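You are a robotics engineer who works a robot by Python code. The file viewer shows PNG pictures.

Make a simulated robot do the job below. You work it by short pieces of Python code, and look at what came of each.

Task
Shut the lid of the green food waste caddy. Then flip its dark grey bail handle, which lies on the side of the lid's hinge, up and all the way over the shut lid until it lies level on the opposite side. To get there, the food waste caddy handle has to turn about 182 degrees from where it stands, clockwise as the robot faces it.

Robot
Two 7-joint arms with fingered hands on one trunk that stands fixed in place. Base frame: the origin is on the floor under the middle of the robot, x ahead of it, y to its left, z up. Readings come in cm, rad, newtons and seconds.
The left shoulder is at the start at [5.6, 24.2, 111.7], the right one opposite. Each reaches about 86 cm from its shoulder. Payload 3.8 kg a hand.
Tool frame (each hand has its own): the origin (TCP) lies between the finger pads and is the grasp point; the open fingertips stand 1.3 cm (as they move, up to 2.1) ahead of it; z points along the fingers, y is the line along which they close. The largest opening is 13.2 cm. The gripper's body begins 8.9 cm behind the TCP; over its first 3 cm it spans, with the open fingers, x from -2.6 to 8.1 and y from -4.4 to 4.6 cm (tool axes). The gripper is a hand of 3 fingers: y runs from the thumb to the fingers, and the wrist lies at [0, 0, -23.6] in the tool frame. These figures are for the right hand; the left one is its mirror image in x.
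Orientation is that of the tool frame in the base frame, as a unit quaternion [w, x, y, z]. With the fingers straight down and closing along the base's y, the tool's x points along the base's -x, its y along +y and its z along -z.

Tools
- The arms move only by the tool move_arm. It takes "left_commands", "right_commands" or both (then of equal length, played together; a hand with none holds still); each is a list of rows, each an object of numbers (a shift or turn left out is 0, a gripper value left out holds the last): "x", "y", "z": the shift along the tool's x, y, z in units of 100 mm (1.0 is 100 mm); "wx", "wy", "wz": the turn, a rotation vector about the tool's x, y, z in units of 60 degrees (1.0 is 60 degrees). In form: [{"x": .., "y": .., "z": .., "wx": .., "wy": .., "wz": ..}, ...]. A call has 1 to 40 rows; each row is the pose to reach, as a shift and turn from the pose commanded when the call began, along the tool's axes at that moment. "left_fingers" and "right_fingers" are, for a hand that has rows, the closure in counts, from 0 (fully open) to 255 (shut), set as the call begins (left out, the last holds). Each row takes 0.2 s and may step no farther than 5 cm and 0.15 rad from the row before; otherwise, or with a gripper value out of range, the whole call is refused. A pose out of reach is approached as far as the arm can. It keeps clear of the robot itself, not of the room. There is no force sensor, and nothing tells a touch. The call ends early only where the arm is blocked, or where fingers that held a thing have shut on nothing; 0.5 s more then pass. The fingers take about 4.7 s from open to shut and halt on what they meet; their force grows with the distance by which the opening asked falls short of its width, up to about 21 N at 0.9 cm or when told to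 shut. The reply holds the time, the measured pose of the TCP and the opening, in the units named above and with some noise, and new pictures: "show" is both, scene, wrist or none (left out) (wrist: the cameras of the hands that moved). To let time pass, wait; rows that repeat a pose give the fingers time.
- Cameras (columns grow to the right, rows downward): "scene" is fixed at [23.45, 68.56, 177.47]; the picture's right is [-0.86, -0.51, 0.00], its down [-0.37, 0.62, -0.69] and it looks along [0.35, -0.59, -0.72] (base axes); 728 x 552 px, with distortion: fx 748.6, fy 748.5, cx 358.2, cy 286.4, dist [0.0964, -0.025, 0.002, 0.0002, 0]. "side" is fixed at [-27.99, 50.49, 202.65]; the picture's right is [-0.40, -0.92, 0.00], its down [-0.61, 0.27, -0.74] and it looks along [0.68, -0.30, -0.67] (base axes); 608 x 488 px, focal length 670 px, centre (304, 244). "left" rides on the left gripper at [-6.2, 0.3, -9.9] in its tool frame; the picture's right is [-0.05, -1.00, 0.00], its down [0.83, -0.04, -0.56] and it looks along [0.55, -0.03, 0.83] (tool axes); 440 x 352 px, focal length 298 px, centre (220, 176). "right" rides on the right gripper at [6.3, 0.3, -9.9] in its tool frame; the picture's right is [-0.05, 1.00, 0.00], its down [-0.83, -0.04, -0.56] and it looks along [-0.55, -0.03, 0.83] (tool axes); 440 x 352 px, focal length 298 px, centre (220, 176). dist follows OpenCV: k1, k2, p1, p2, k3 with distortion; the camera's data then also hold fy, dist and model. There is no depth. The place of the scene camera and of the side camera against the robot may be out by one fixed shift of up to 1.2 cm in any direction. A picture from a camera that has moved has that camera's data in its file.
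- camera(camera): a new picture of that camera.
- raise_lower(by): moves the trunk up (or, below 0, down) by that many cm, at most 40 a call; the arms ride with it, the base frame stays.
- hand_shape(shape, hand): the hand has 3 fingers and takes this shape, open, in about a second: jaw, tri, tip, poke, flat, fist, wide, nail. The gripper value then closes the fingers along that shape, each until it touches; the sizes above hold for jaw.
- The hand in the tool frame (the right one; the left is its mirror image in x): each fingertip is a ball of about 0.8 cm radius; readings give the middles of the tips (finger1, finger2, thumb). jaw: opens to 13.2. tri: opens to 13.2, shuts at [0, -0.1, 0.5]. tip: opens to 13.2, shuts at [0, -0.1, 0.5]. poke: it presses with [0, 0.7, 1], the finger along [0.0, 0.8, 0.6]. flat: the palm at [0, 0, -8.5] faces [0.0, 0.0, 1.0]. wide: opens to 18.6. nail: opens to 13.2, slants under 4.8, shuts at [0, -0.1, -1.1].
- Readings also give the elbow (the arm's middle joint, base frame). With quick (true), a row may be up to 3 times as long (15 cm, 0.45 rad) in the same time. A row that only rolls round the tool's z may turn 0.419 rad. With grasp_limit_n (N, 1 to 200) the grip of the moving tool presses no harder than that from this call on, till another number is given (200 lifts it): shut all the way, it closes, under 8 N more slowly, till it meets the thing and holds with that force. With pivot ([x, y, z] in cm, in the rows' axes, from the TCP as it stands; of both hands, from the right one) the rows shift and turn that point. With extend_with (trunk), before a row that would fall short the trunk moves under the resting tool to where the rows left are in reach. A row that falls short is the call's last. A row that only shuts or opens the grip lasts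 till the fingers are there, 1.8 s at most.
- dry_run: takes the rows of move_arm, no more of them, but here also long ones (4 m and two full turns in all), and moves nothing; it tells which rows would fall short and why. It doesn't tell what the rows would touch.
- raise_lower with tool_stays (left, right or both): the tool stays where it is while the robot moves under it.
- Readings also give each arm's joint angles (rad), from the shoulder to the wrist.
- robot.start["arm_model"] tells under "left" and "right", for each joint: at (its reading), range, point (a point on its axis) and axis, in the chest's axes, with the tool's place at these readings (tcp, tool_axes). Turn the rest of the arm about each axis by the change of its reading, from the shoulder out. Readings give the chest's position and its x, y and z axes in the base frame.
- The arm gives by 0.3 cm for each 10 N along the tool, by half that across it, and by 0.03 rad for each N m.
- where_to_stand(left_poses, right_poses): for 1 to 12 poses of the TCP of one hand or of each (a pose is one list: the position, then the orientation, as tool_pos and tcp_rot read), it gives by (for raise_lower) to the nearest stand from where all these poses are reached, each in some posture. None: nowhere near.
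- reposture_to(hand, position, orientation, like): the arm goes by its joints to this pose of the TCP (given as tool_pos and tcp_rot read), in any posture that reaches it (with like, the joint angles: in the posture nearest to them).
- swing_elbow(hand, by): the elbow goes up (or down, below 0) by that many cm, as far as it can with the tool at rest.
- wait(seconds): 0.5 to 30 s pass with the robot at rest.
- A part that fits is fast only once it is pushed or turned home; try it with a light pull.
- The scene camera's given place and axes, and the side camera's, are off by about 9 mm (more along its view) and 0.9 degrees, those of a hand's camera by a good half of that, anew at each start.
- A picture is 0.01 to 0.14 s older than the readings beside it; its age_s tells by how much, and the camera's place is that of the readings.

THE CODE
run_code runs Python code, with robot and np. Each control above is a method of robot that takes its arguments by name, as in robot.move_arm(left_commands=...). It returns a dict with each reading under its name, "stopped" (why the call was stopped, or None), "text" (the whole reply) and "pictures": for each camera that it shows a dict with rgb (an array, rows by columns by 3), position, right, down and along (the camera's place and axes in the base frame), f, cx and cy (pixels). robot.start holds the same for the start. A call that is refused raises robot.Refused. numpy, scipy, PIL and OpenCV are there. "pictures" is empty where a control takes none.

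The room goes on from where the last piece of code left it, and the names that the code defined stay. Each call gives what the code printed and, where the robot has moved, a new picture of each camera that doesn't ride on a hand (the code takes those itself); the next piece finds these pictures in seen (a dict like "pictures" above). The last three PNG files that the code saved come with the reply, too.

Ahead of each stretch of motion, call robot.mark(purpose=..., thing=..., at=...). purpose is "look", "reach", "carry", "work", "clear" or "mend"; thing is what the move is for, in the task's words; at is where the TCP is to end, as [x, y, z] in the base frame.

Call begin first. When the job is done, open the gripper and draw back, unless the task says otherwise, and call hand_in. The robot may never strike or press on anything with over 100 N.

Request:
begin()

```text
The code runs in /workdir/runs/start0.
time_s: 0.0
left_tool_pos: [25.76, 26.7, 130.07]
left_tcp_rot: [0.0, 0.0, 1.0, 0.0]
left_finger_gap: 13.18
left_shape: jaw
left_fingertips: [[-1.24, 7.44, 0.52], [1.16, 7.44, 0.57], [0.01, -7.5, 0.43]]
left_joint angles: [0.618, 2.534, 0.513, 1.639, -0.431, 2.011, -0.888]
left_elbow: [4.93, 42.15, 138.68]
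right_tool_pos: [30.41, 1.25, 130.09]
right_tcp_rot: [0.0, 0.0, 1.0, 0.0]
right_finger_gap: 13.17
right_shape: jaw
right_fingertips: [[1.17, 7.45, 0.51], [-1.18, 7.41, 0.47], [0.09, -7.52, 0.34]]
right_joint angles: [2.714, 0.712, -1.157, 1.375, 2.377, -2.011, -0.017]
right_elbow: [27.94, -24.7, 139.05]
trunk travel left (down, up): [-42.2, 6.0]
chest position: [2.37, 0.07, 112.37]
chest axes: [[0.9362, 0.0004, -0.3514], [-0.0004, 1.0, 0.0], [0.3514, 0.0001, 0.9362]]
at 0 s; pictures: scene, side
```

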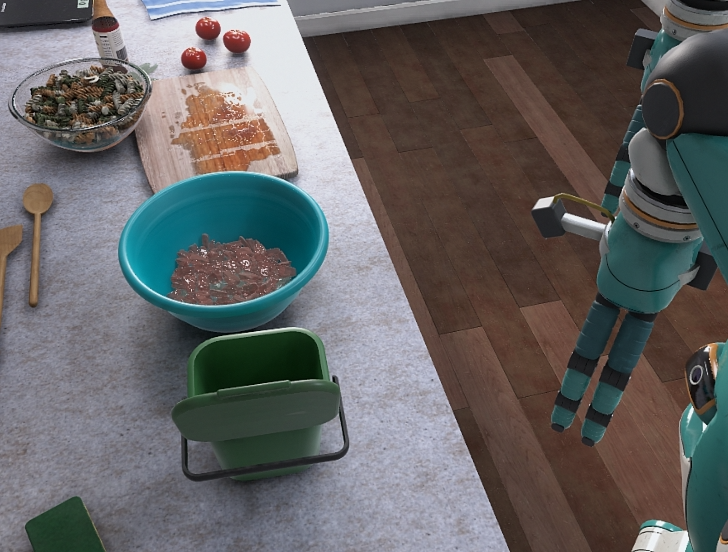

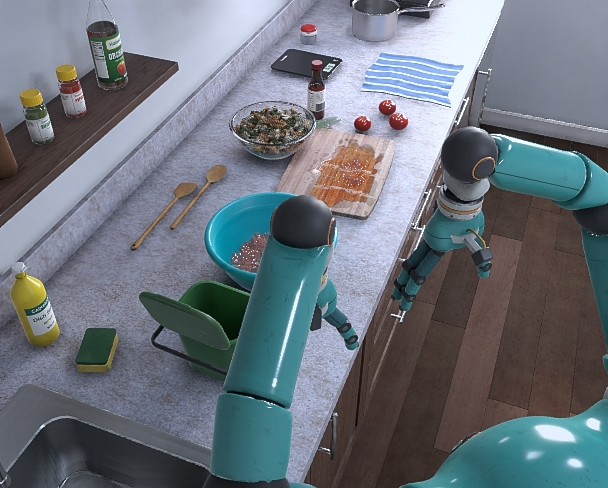

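```python
from PIL import Image
import cv2, json
print(robot.start.keys())
P=robot.start['pictures']
for k,v in P.items():
    print(k,{a:(b if a!='rgb' else b.shape) for a,b in v.items()})
print(robot.start['arm_model'])
def crop(p,box,s,name):
    im=Image.fromarray(p['rgb']).crop(box)
    im=im.resize((im.width*s,im.height*s),Image.BICUBIC); im.save(name)
crop(P['scene'],(150,300,370,500),5,'a.png')
crop(P['side'],(120,260,280,400),6,'b.png')
```

```text
dict_keys(['stopped', 'text', 'time_s', 'left_tool_pos', 'left_tcp_rot', 'left_finger_gap', 'left_shape', 'left_fingertips', 'left_joint angles', 'left_elbow', 'right_tool_pos', 'right_tcp_rot', 'right_finger_gap', 'right_shape', 'right_fingertips', 'right_joint angles', 'right_elbow', 'trunk travel left (down, up)', 'chest position', 'chest axes', 'pictures', 'arm_model'])
scene {'position': array([ 23.45,  68.56, 177.47]), 'right': array([-0.8593, -0.5115,  0.    ]), 'down': array([-0.3698,  0.6212, -0.6909]), 'along': array([ 0.3534, -0.5937, -0.7229]), 'f': 748.6, 'cx': 358.2, 'cy': 286.4, 'fy': 748.5, 'dist': array([ 0.0964, -0.025 ,  0.002 ,  0.0002,  0.    ]), 'model': 'radial', 'age_s': 0.084, 'rgb': (552, 728, 3)}
right {'position': array([ 24.09,   1.39, 140.03]), 'right': array([ 5.070e-02,  9.987e-01, -8.000e-04]), 'down': array([ 0.8307, -0.0418,  0.5552]), 'along': array([ 0.5545, -0.0288, -0.8317]), 'f': 298.4, 'cx': 220.0, 'cy': 176.0, 'age_s': 0.048, 'rgb': (352, 440, 3)}
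left {'position': array([ 31.92,  27.16, 140.12]), 'right': array([ 5.330e-02, -9.986e-01, -2.000e-04]), 'down': array([-0.8313, -0.0444,  0.5541]), 'along': array([-0.5533, -0.0293, -0.8324]), 'f': 298.4, 'cx': 220.0, 'cy': 176.0, 'age_s': 0.031, 'rgb': (352, 440, 3)}
side {'position': array([-27.99,  50.49, 202.65]), 'right': array([-0.4009, -0.9161,  0.    ]), 'down': array([-0.6126,  0.2681, -0.7435]), 'along': array([ 0.6812, -0.2981, -0.6687]), 'f': 670.4, 'cx': 304.0, 'cy': 244.0, 'age_s': 0.1, 'rgb': (488, 608, 3)}
{'left': {'at': [0.61854, 2.53335, 0.51278, 1.63799, -0.4311, 2.00992, -0.88872], 'range': [[-1.15192, 2.96706], [-0.40143, 2.56563], [-2.56563, 2.56563], [0.03491, 2.51327], [-2.86234, 2.86234], [-2.00713, 2.00713], [-3.00197, 3.00197]], 'point': [[2.0, 17.39, 0.0], [3.18, 24.18, 0.36], [-0.27, 30.03, 7.25], [-6.88, 42.12, 25.36], [-3.0, 38.37, 33.75], [7.3, 26.83, 46.8], [9.23, 26.83, 41.65]], 'axis': [[0.0, -0.9553, -0.2955], [0.8147, -0.1714, 0.554], [0.3567, -0.605, -0.7118], [0.7981, 0.5935, -0.1045], [-0.5085, 0.5702, -0.6452], [0.5899, 0.7765, 0.2213], [-0.3515, 0.0002, 0.9362]], 'slides': [False, False, False, False, False, False, False], 'tcp': [15.6, 26.82, 24.68], 'tool_axes': [[-0.9362, -0.0004, -0.3515], [-0.0003, 1.0, -0.0003], [0.3515, -0.0002, -0.9362]]}, 'right': {'at': [2.71469, 0.71262, -1.15785, 1.37549, 2.37696, -2.0101, -0.01693], 'range': [[-1.15192, 2.96706], [-0.40143, 2.56563], [-2.56563, 2.56563], [0.03491, 2.51327], [-2.86234, 2.86234], [-2.00713, 2.00713], [-3.00197, 3.00197]], 'point': [[2.0, -17.39, 0.0], [2.84, -23.14, 3.72], [6.51, -24.46, 12.57], [14.44, -24.74, 33.91], [14.38, -17.06, 40.27], [11.63, 1.25, 48.44], [13.57, 1.25, 43.29]], 'axis': [[0.0, -0.9553, 0.2955], [0.9102, -0.1224, -0.3956], [0.3794, -0.1367, 0.9151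], [-0.9003, -0.2825, 0.331], [-0.1356, 0.9049, 0.4035], [0.936, -0.0166, 0.3516], [0.3517, 0.0002, -0.9361]], 'slides': [False, False, False, False, False, False, False], 'tcp': [19.95, 1.25, 26.31], 'tool_axes': [[-0.9361, -0.0004, -0.3517], [-0.0004, 1.0, 0.0], [0.3517, 0.0002, -0.9361]]}}
at 0 s; pictures: a.png, b.png
```

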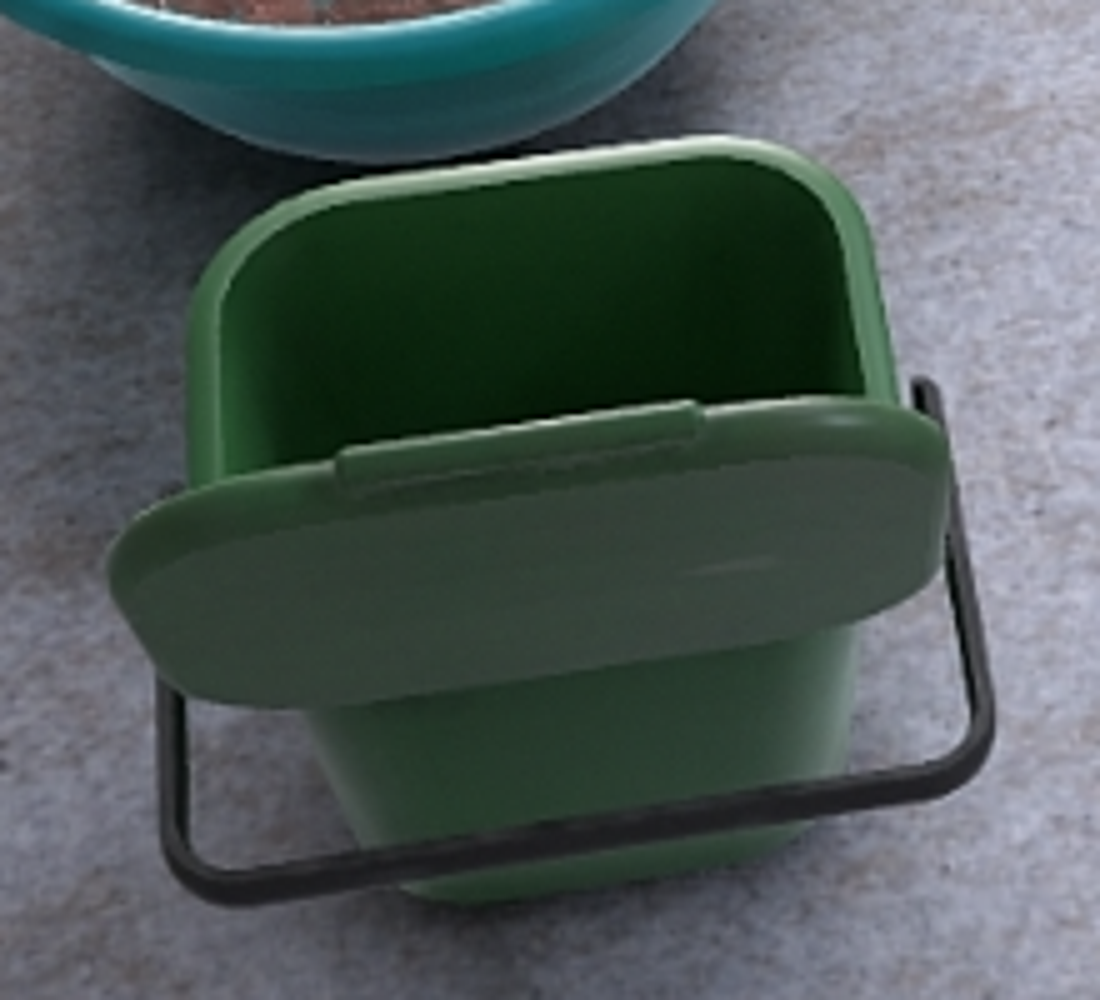

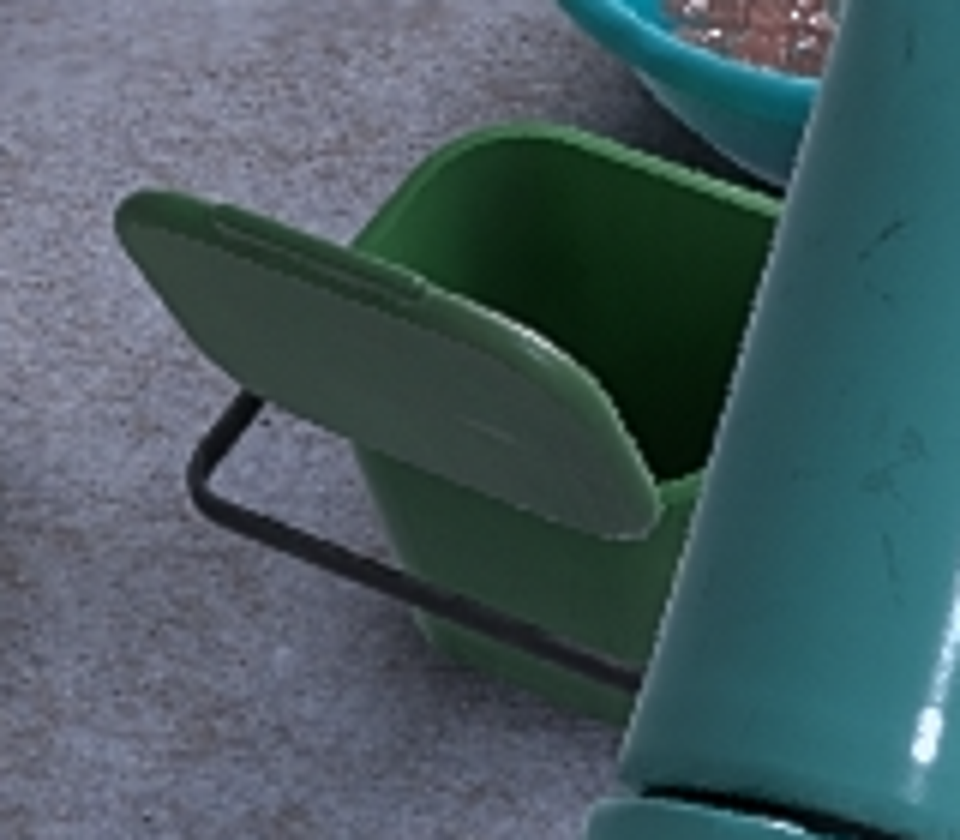

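```python
Image.fromarray(np.hstack([P['left']['rgb'],P['right']['rgb']])).resize((1760,704),Image.BICUBIC).save('c.png')
def ray(p,u,v):
    if 'dist' in p:
        K=np.array([[p['f'],0,p['cx']],[0,p['fy'],p['cy']],[0,0,1]])
        x,y=cv2.undistortPoints(np.array([[[u,v]]],float),K,np.array(p['dist'])).ravel()
    else:
        x=(u-p['cx'])/p['f']; y=(v-p['cy'])/p['f']
    d=x*np.array(p['right'])+y*np.array(p['down'])+np.array(p['along'])
    return np.array(p['position']),d/np.linalg.norm(d)
def proj(p,X):
    X=np.atleast_2d(X)-np.array(p['position'])
    z=X@p['along']; x=X@p['right']/z; y=X@p['down']/z
    if 'dist' in p:
        k1,k2,p1,p2,k3=p['dist']; r2=x*x+y*y
        f=1+k1*r2+k2*r2**2+k3*r2**3
        x,y=x*f+2*p1*x*y+p2*(r2+2*x*x), y*f+p1*(r2+2*y*y)+2*p2*x*y
    return np.c_[x*p['f']+p['cx'],y*p.get('fy',p['f'])+p['cy']]
def tri(*rs):
    A=sum(np.eye(3)-np.outer(d,d) for o,d in rs); b=sum((np.eye(3)-np.outer(d,d))@o for o,d in rs)
    X=np.linalg.solve(A,b)
    return X.round(2),[round(np.linalg.norm(np.cross(X-o,d)),2) for o,d in rs]
def onz(r,z):
    o,d=r; return (o+d*(z-o[2])/d[2]).round(2)
A=lambda u,v:ray(P['scene'],150+u/5-.5,300+v/5-.5)
B=lambda u,v:ray(P['side'],120+u/6-.5,260+v/6-.5)
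print('tab far',tri(A(340,452),B(218,207)))
print('tab near',tri(A(697,403),B(427,283)))
print('handle far corner',tri(A(188,872),B(197,490)))
print('rim far right corner',tri(A(245,235),B(480,130)))
for a,b in [((208,28),(387,107)),((237,41),(399,121)),((194,58),(363,124)),((34,303),(173,228)),((38,198),(217,174)),((78,497),(116,329))]:
    print(tri(ray(P['scene'],*a),ray(P['side'],*b)))
```

```text
tab far (array([ 54.09,  41.37, 121.75]), [np.float64(1.04), np.float64(1.04)])
tab near (array([ 49.63,  36.74, 120.97]), [np.float64(0.99), np.float64(0.99)])
handle far corner (array([ 59.85,  43.03, 104.2 ]), [np.float64(1.24), np.float64(1.24)])
rim far right corner (array([ 66.89,  31.25, 109.07]), [np.float64(1.11), np.float64(1.11)])
(array([128.27, -45.57,  97.39]), [np.float64(1.2), np.float64(1.2)])
(array([120.89, -45.71,  96.5 ]), [np.float64(1.16), np.float64(1.16)])
(array([123.45, -34.85,  96.88]), [np.float64(1.31), np.float64(1.31)])
(array([101.01,  29.21,  95.56]), [np.float64(1.16), np.float64(1.16)])
(array([117.52,  12.53,  96.22]), [np.float64(1.21), np.float64(1.21)])
(array([72.66, 48.7 , 96.62]), [np.float64(1.15), np.float64(1.15)])
at 0 s; pictures: c.png
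```

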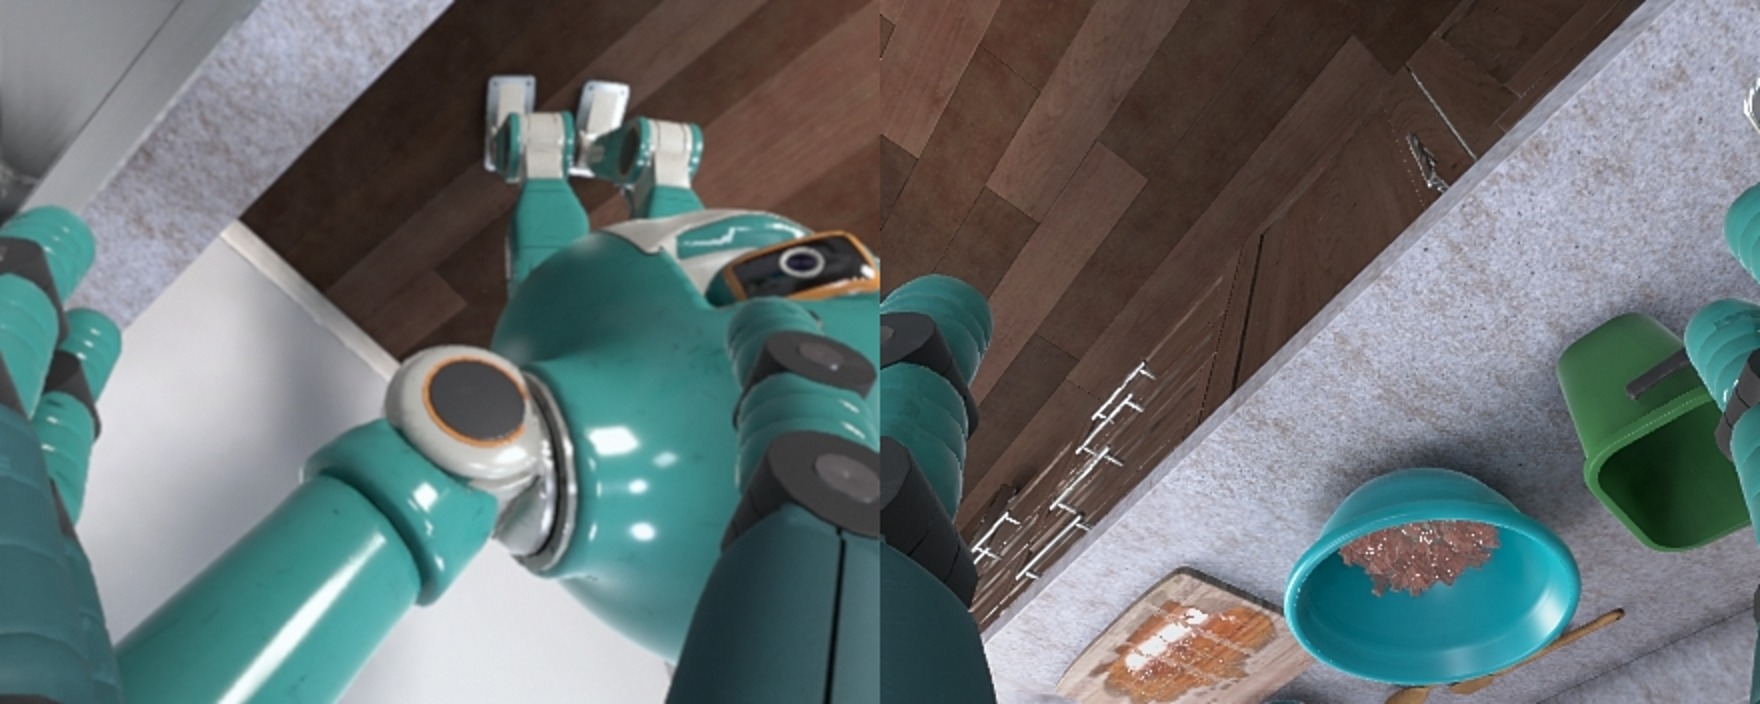

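```python
def avg(cam,n=6):
    ps=[robot.camera(camera=cam)['pictures'][cam] for i in range(n)]
    p=dict(ps[-1]); p['rgb']=np.mean([q['rgb'].astype(float) for q in ps],0).round().astype(np.uint8)
    for k in ['position','right','down','along']: p[k]=np.mean([q[k] for q in ps],0)
    return p
P0={c:avg(c) for c in ['scene','side','right','left']}
from PIL import ImageDraw
def crop(p,box,s,name,pts=None,gam=1.0,grid=10,lines=None):
    a=(255*(p['rgb']/255.)**gam).astype(np.uint8)
    im=Image.fromarray(a).crop(box)
    im=im.resize((im.width*s,im.height*s),Image.BICUBIC)
    d=ImageDraw.Draw(im)
    f=lambda u,v:((u-box[0]+.5)*s,(v-box[1]+.5)*s)
    if grid:
        for u in range((box[0]//grid+1)*grid,box[2],grid):
            x=f(u,0)[0]; d.line([x,0,x,8],fill='yellow'); d.text((x-8,9),str(u),fill='yellow')
        for v in range((box[1]//grid+1)*grid,box[3],grid):
            y=f(0,v)[1]; d.line([0,y,8,y],fill='yellow'); d.text((10,y-5),str(v),fill='yellow')
    if pts is not None:
        for u,v in proj(p,pts):
            x,y=f(u,v); d.ellipse([x-2,y-2,x+2,y+2],fill='red')
    if lines is not None:
        for L in lines:
            d.line([f(u,v) for u,v in proj(p,L)],fill='red')
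    if name: im.save(name)
    return im
from scipy.spatial.transform import Rotation as Rot
def Rq(q): return Rot.from_quat([q[1],q[2],q[3],q[0]]).as_matrix()
def qR(R):
    q=Rot.from_matrix(R).as_quat(); return [q[3],q[0],q[1],q[2]]
S=robot.start
tips=lambda r,h: np.array(r[h+'_tool_pos'])+np.array(r[h+'_fingertips'])@Rq(r[h+'_tcp_rot']).T
TL,TR=tips(S,'left'),tips(S,'right')
print(TL,TR)
print(proj(P0['scene'],TL),proj(P0['side'],np.r_[TL,TR]))
crop(P0['scene'],(520,340,650,460),7,'a.png',TL)
crop(P0['side'],(310,220,510,370),6,'b.png',np.r_[TL,TR])
crop(P0['right'],(320,140,440,290),7,'c.png',gam=.7)
```

```text
[[ 27.    34.14 129.55]
 [ 24.6   34.14 129.5 ]
 [ 25.75  19.2  129.64]] [[ 29.24   8.7  129.58]
 [ 31.59   8.66 129.62]
 [ 30.32  -6.27 129.75]]
[[553.64077184 426.34748549]
 [585.23492372 441.43128402]
 [630.82368045 304.54738506]] [[252.0580651  363.64910551]
 [258.32775643 377.06427724]
 [354.37640451 335.78289226]
 [406.52916422 297.90055732]
 [398.97558466 287.32325294]
 [486.06576556 264.75710857]]
at 0 s; pictures: a.png, b.png, c.png
```

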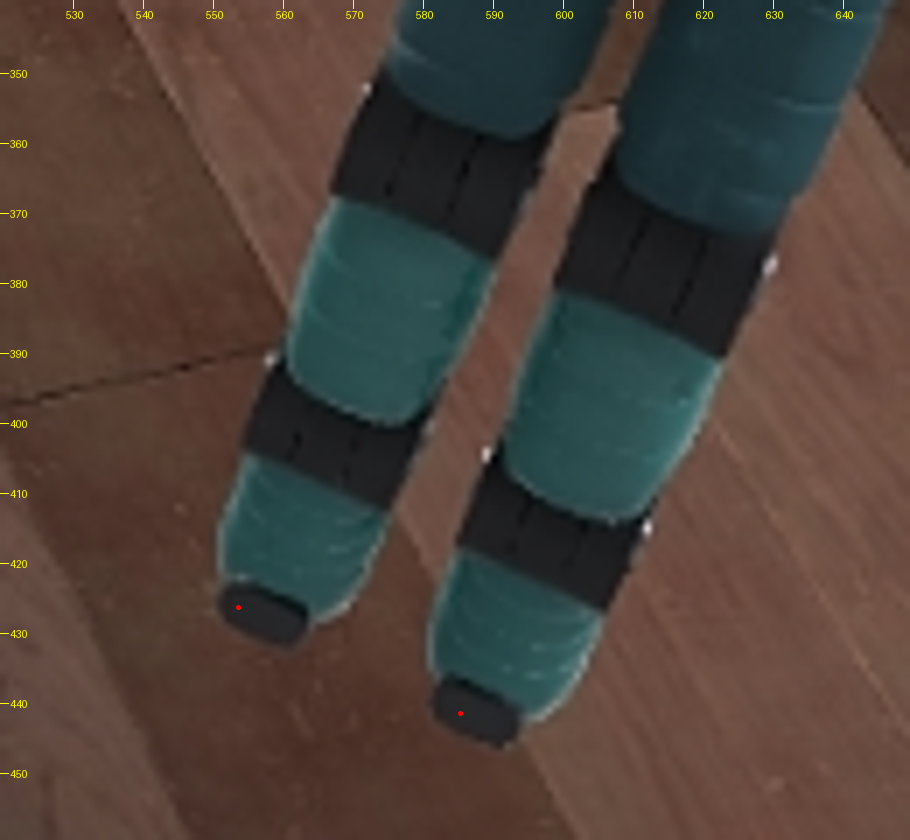

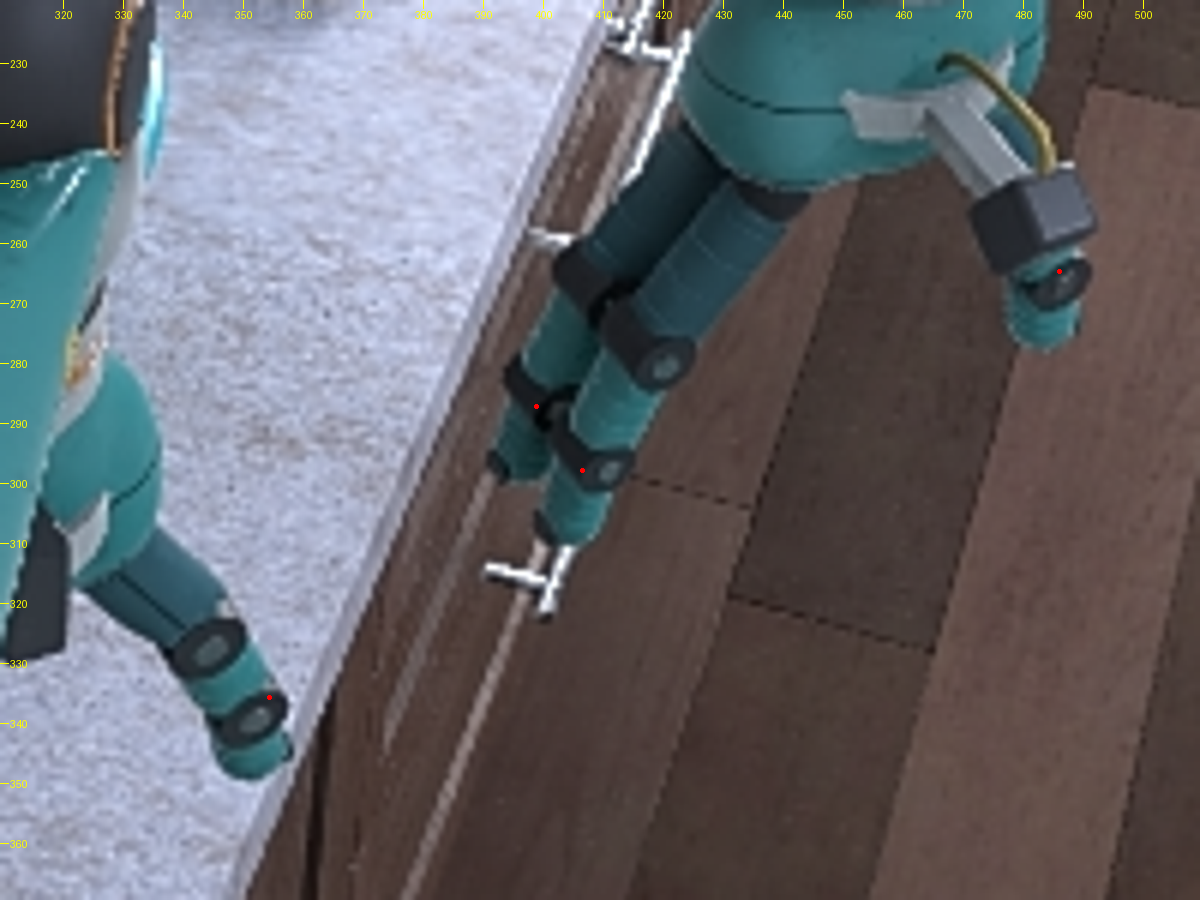

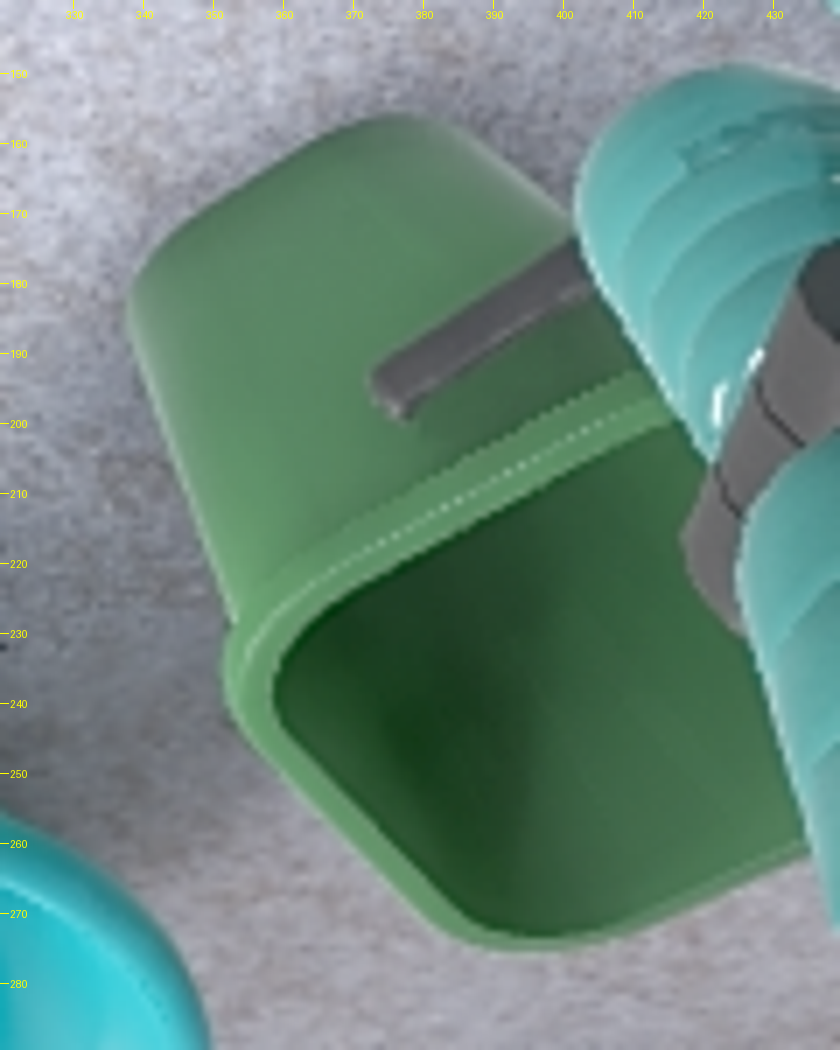

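```python
crop(P0['scene'],(160,315,360,490),6,'a.png',gam=.6)
crop(P0['side'],(130,270,260,390),8,'b.png',gam=.6)
crop(P0['right'],(40,200,400,352),4,'c.png',gam=.9,grid=20)
```

```text
at 0 s; pictures: a.png, b.png, c.png
```

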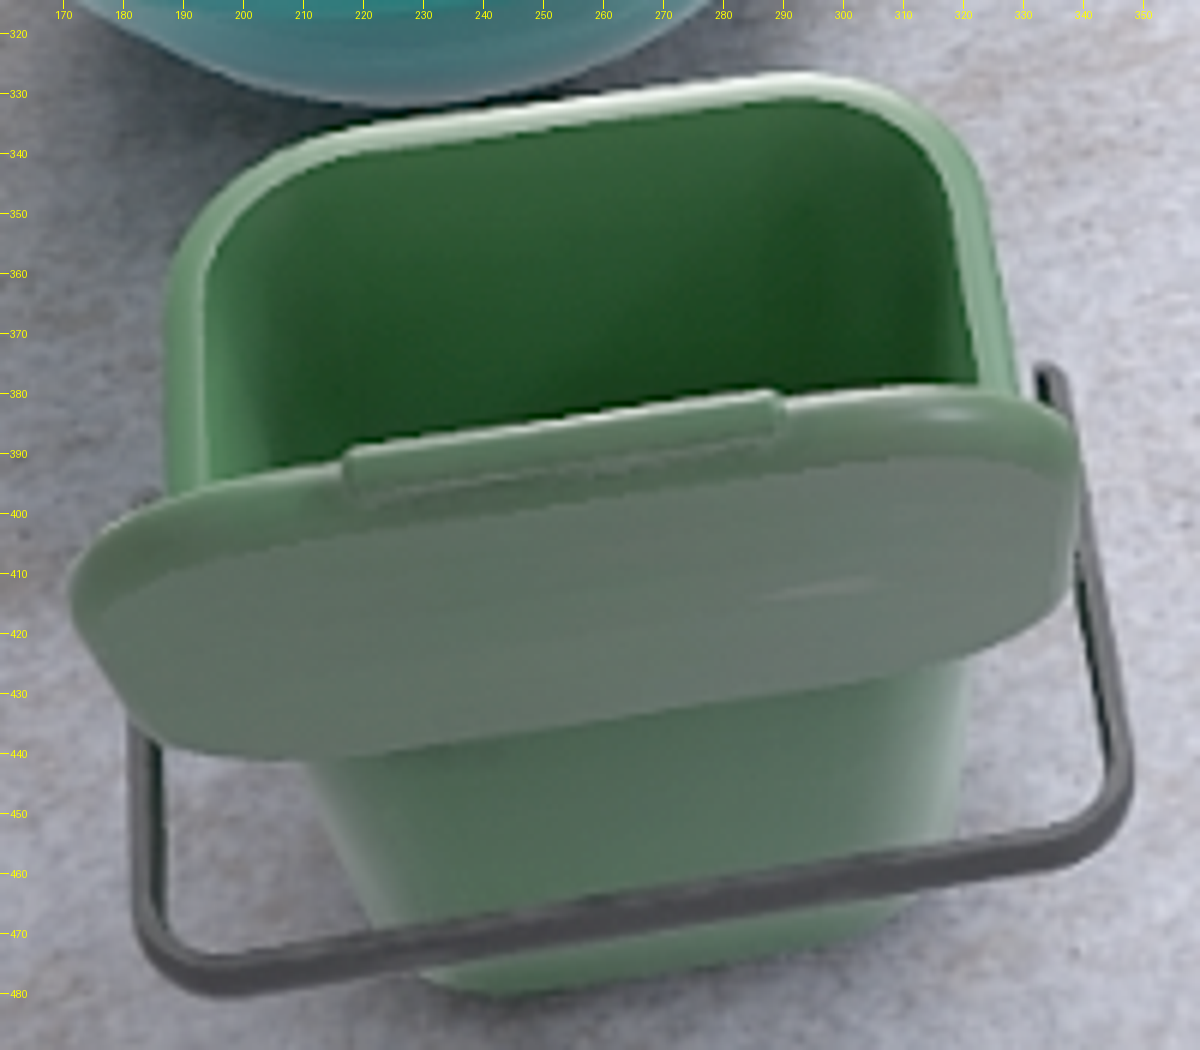

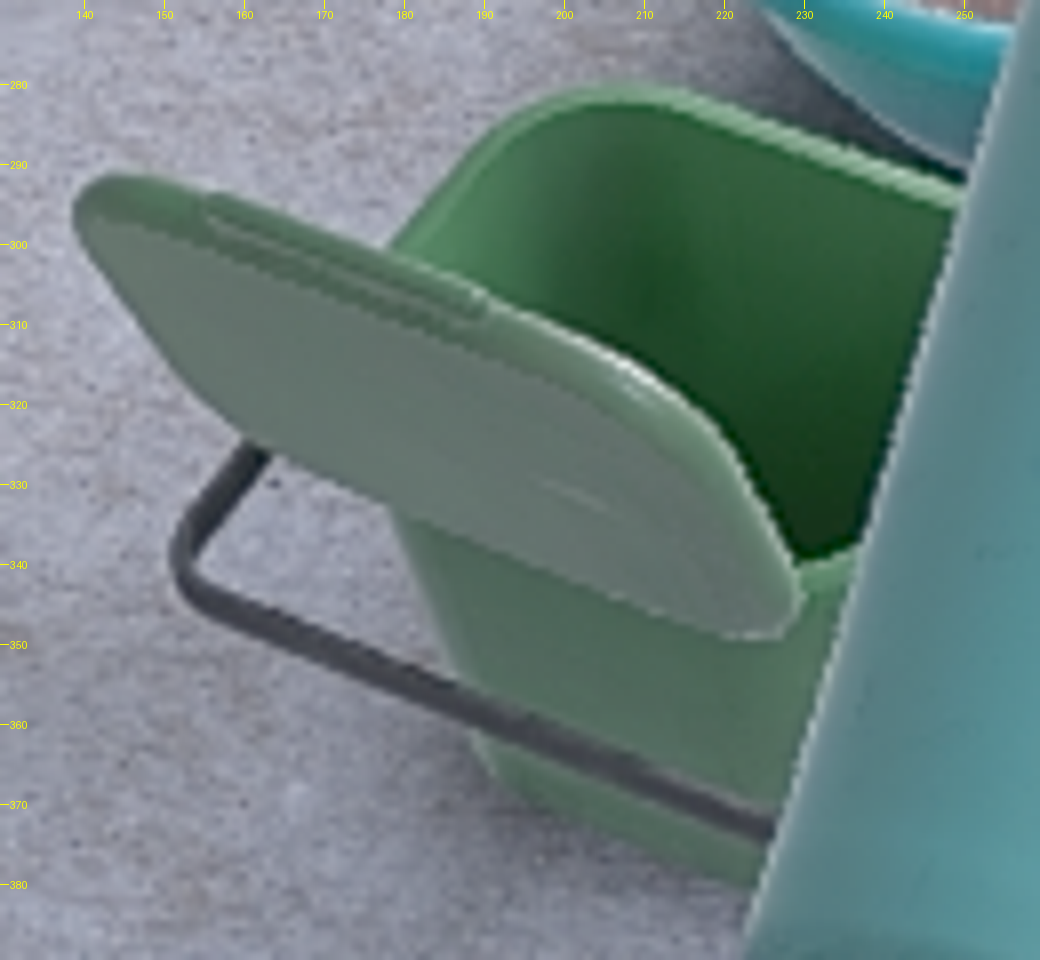

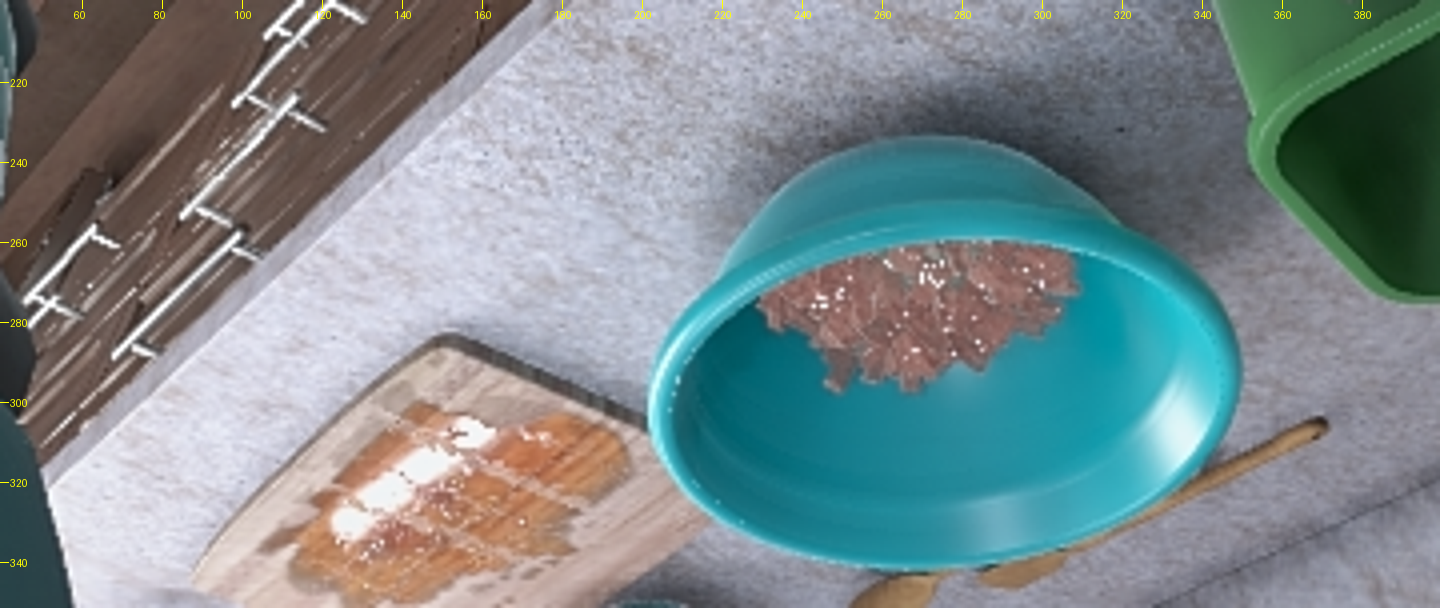

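```python
crop(P0['scene'],(0,0,340,340),4,'a.png',grid=20)
crop(P0['side'],(120,50,470,300),4,'b.png',grid=20)
a=crop(P0['scene'],(10,480,120,552),6,None); b=crop(P0['side'],(65,315,130,387),6,None)
Image.fromarray(np.hstack([np.array(a),np.array(b)])).save('c.png')
```

```text
at 0 s; pictures: a.png, b.png, c.png
```

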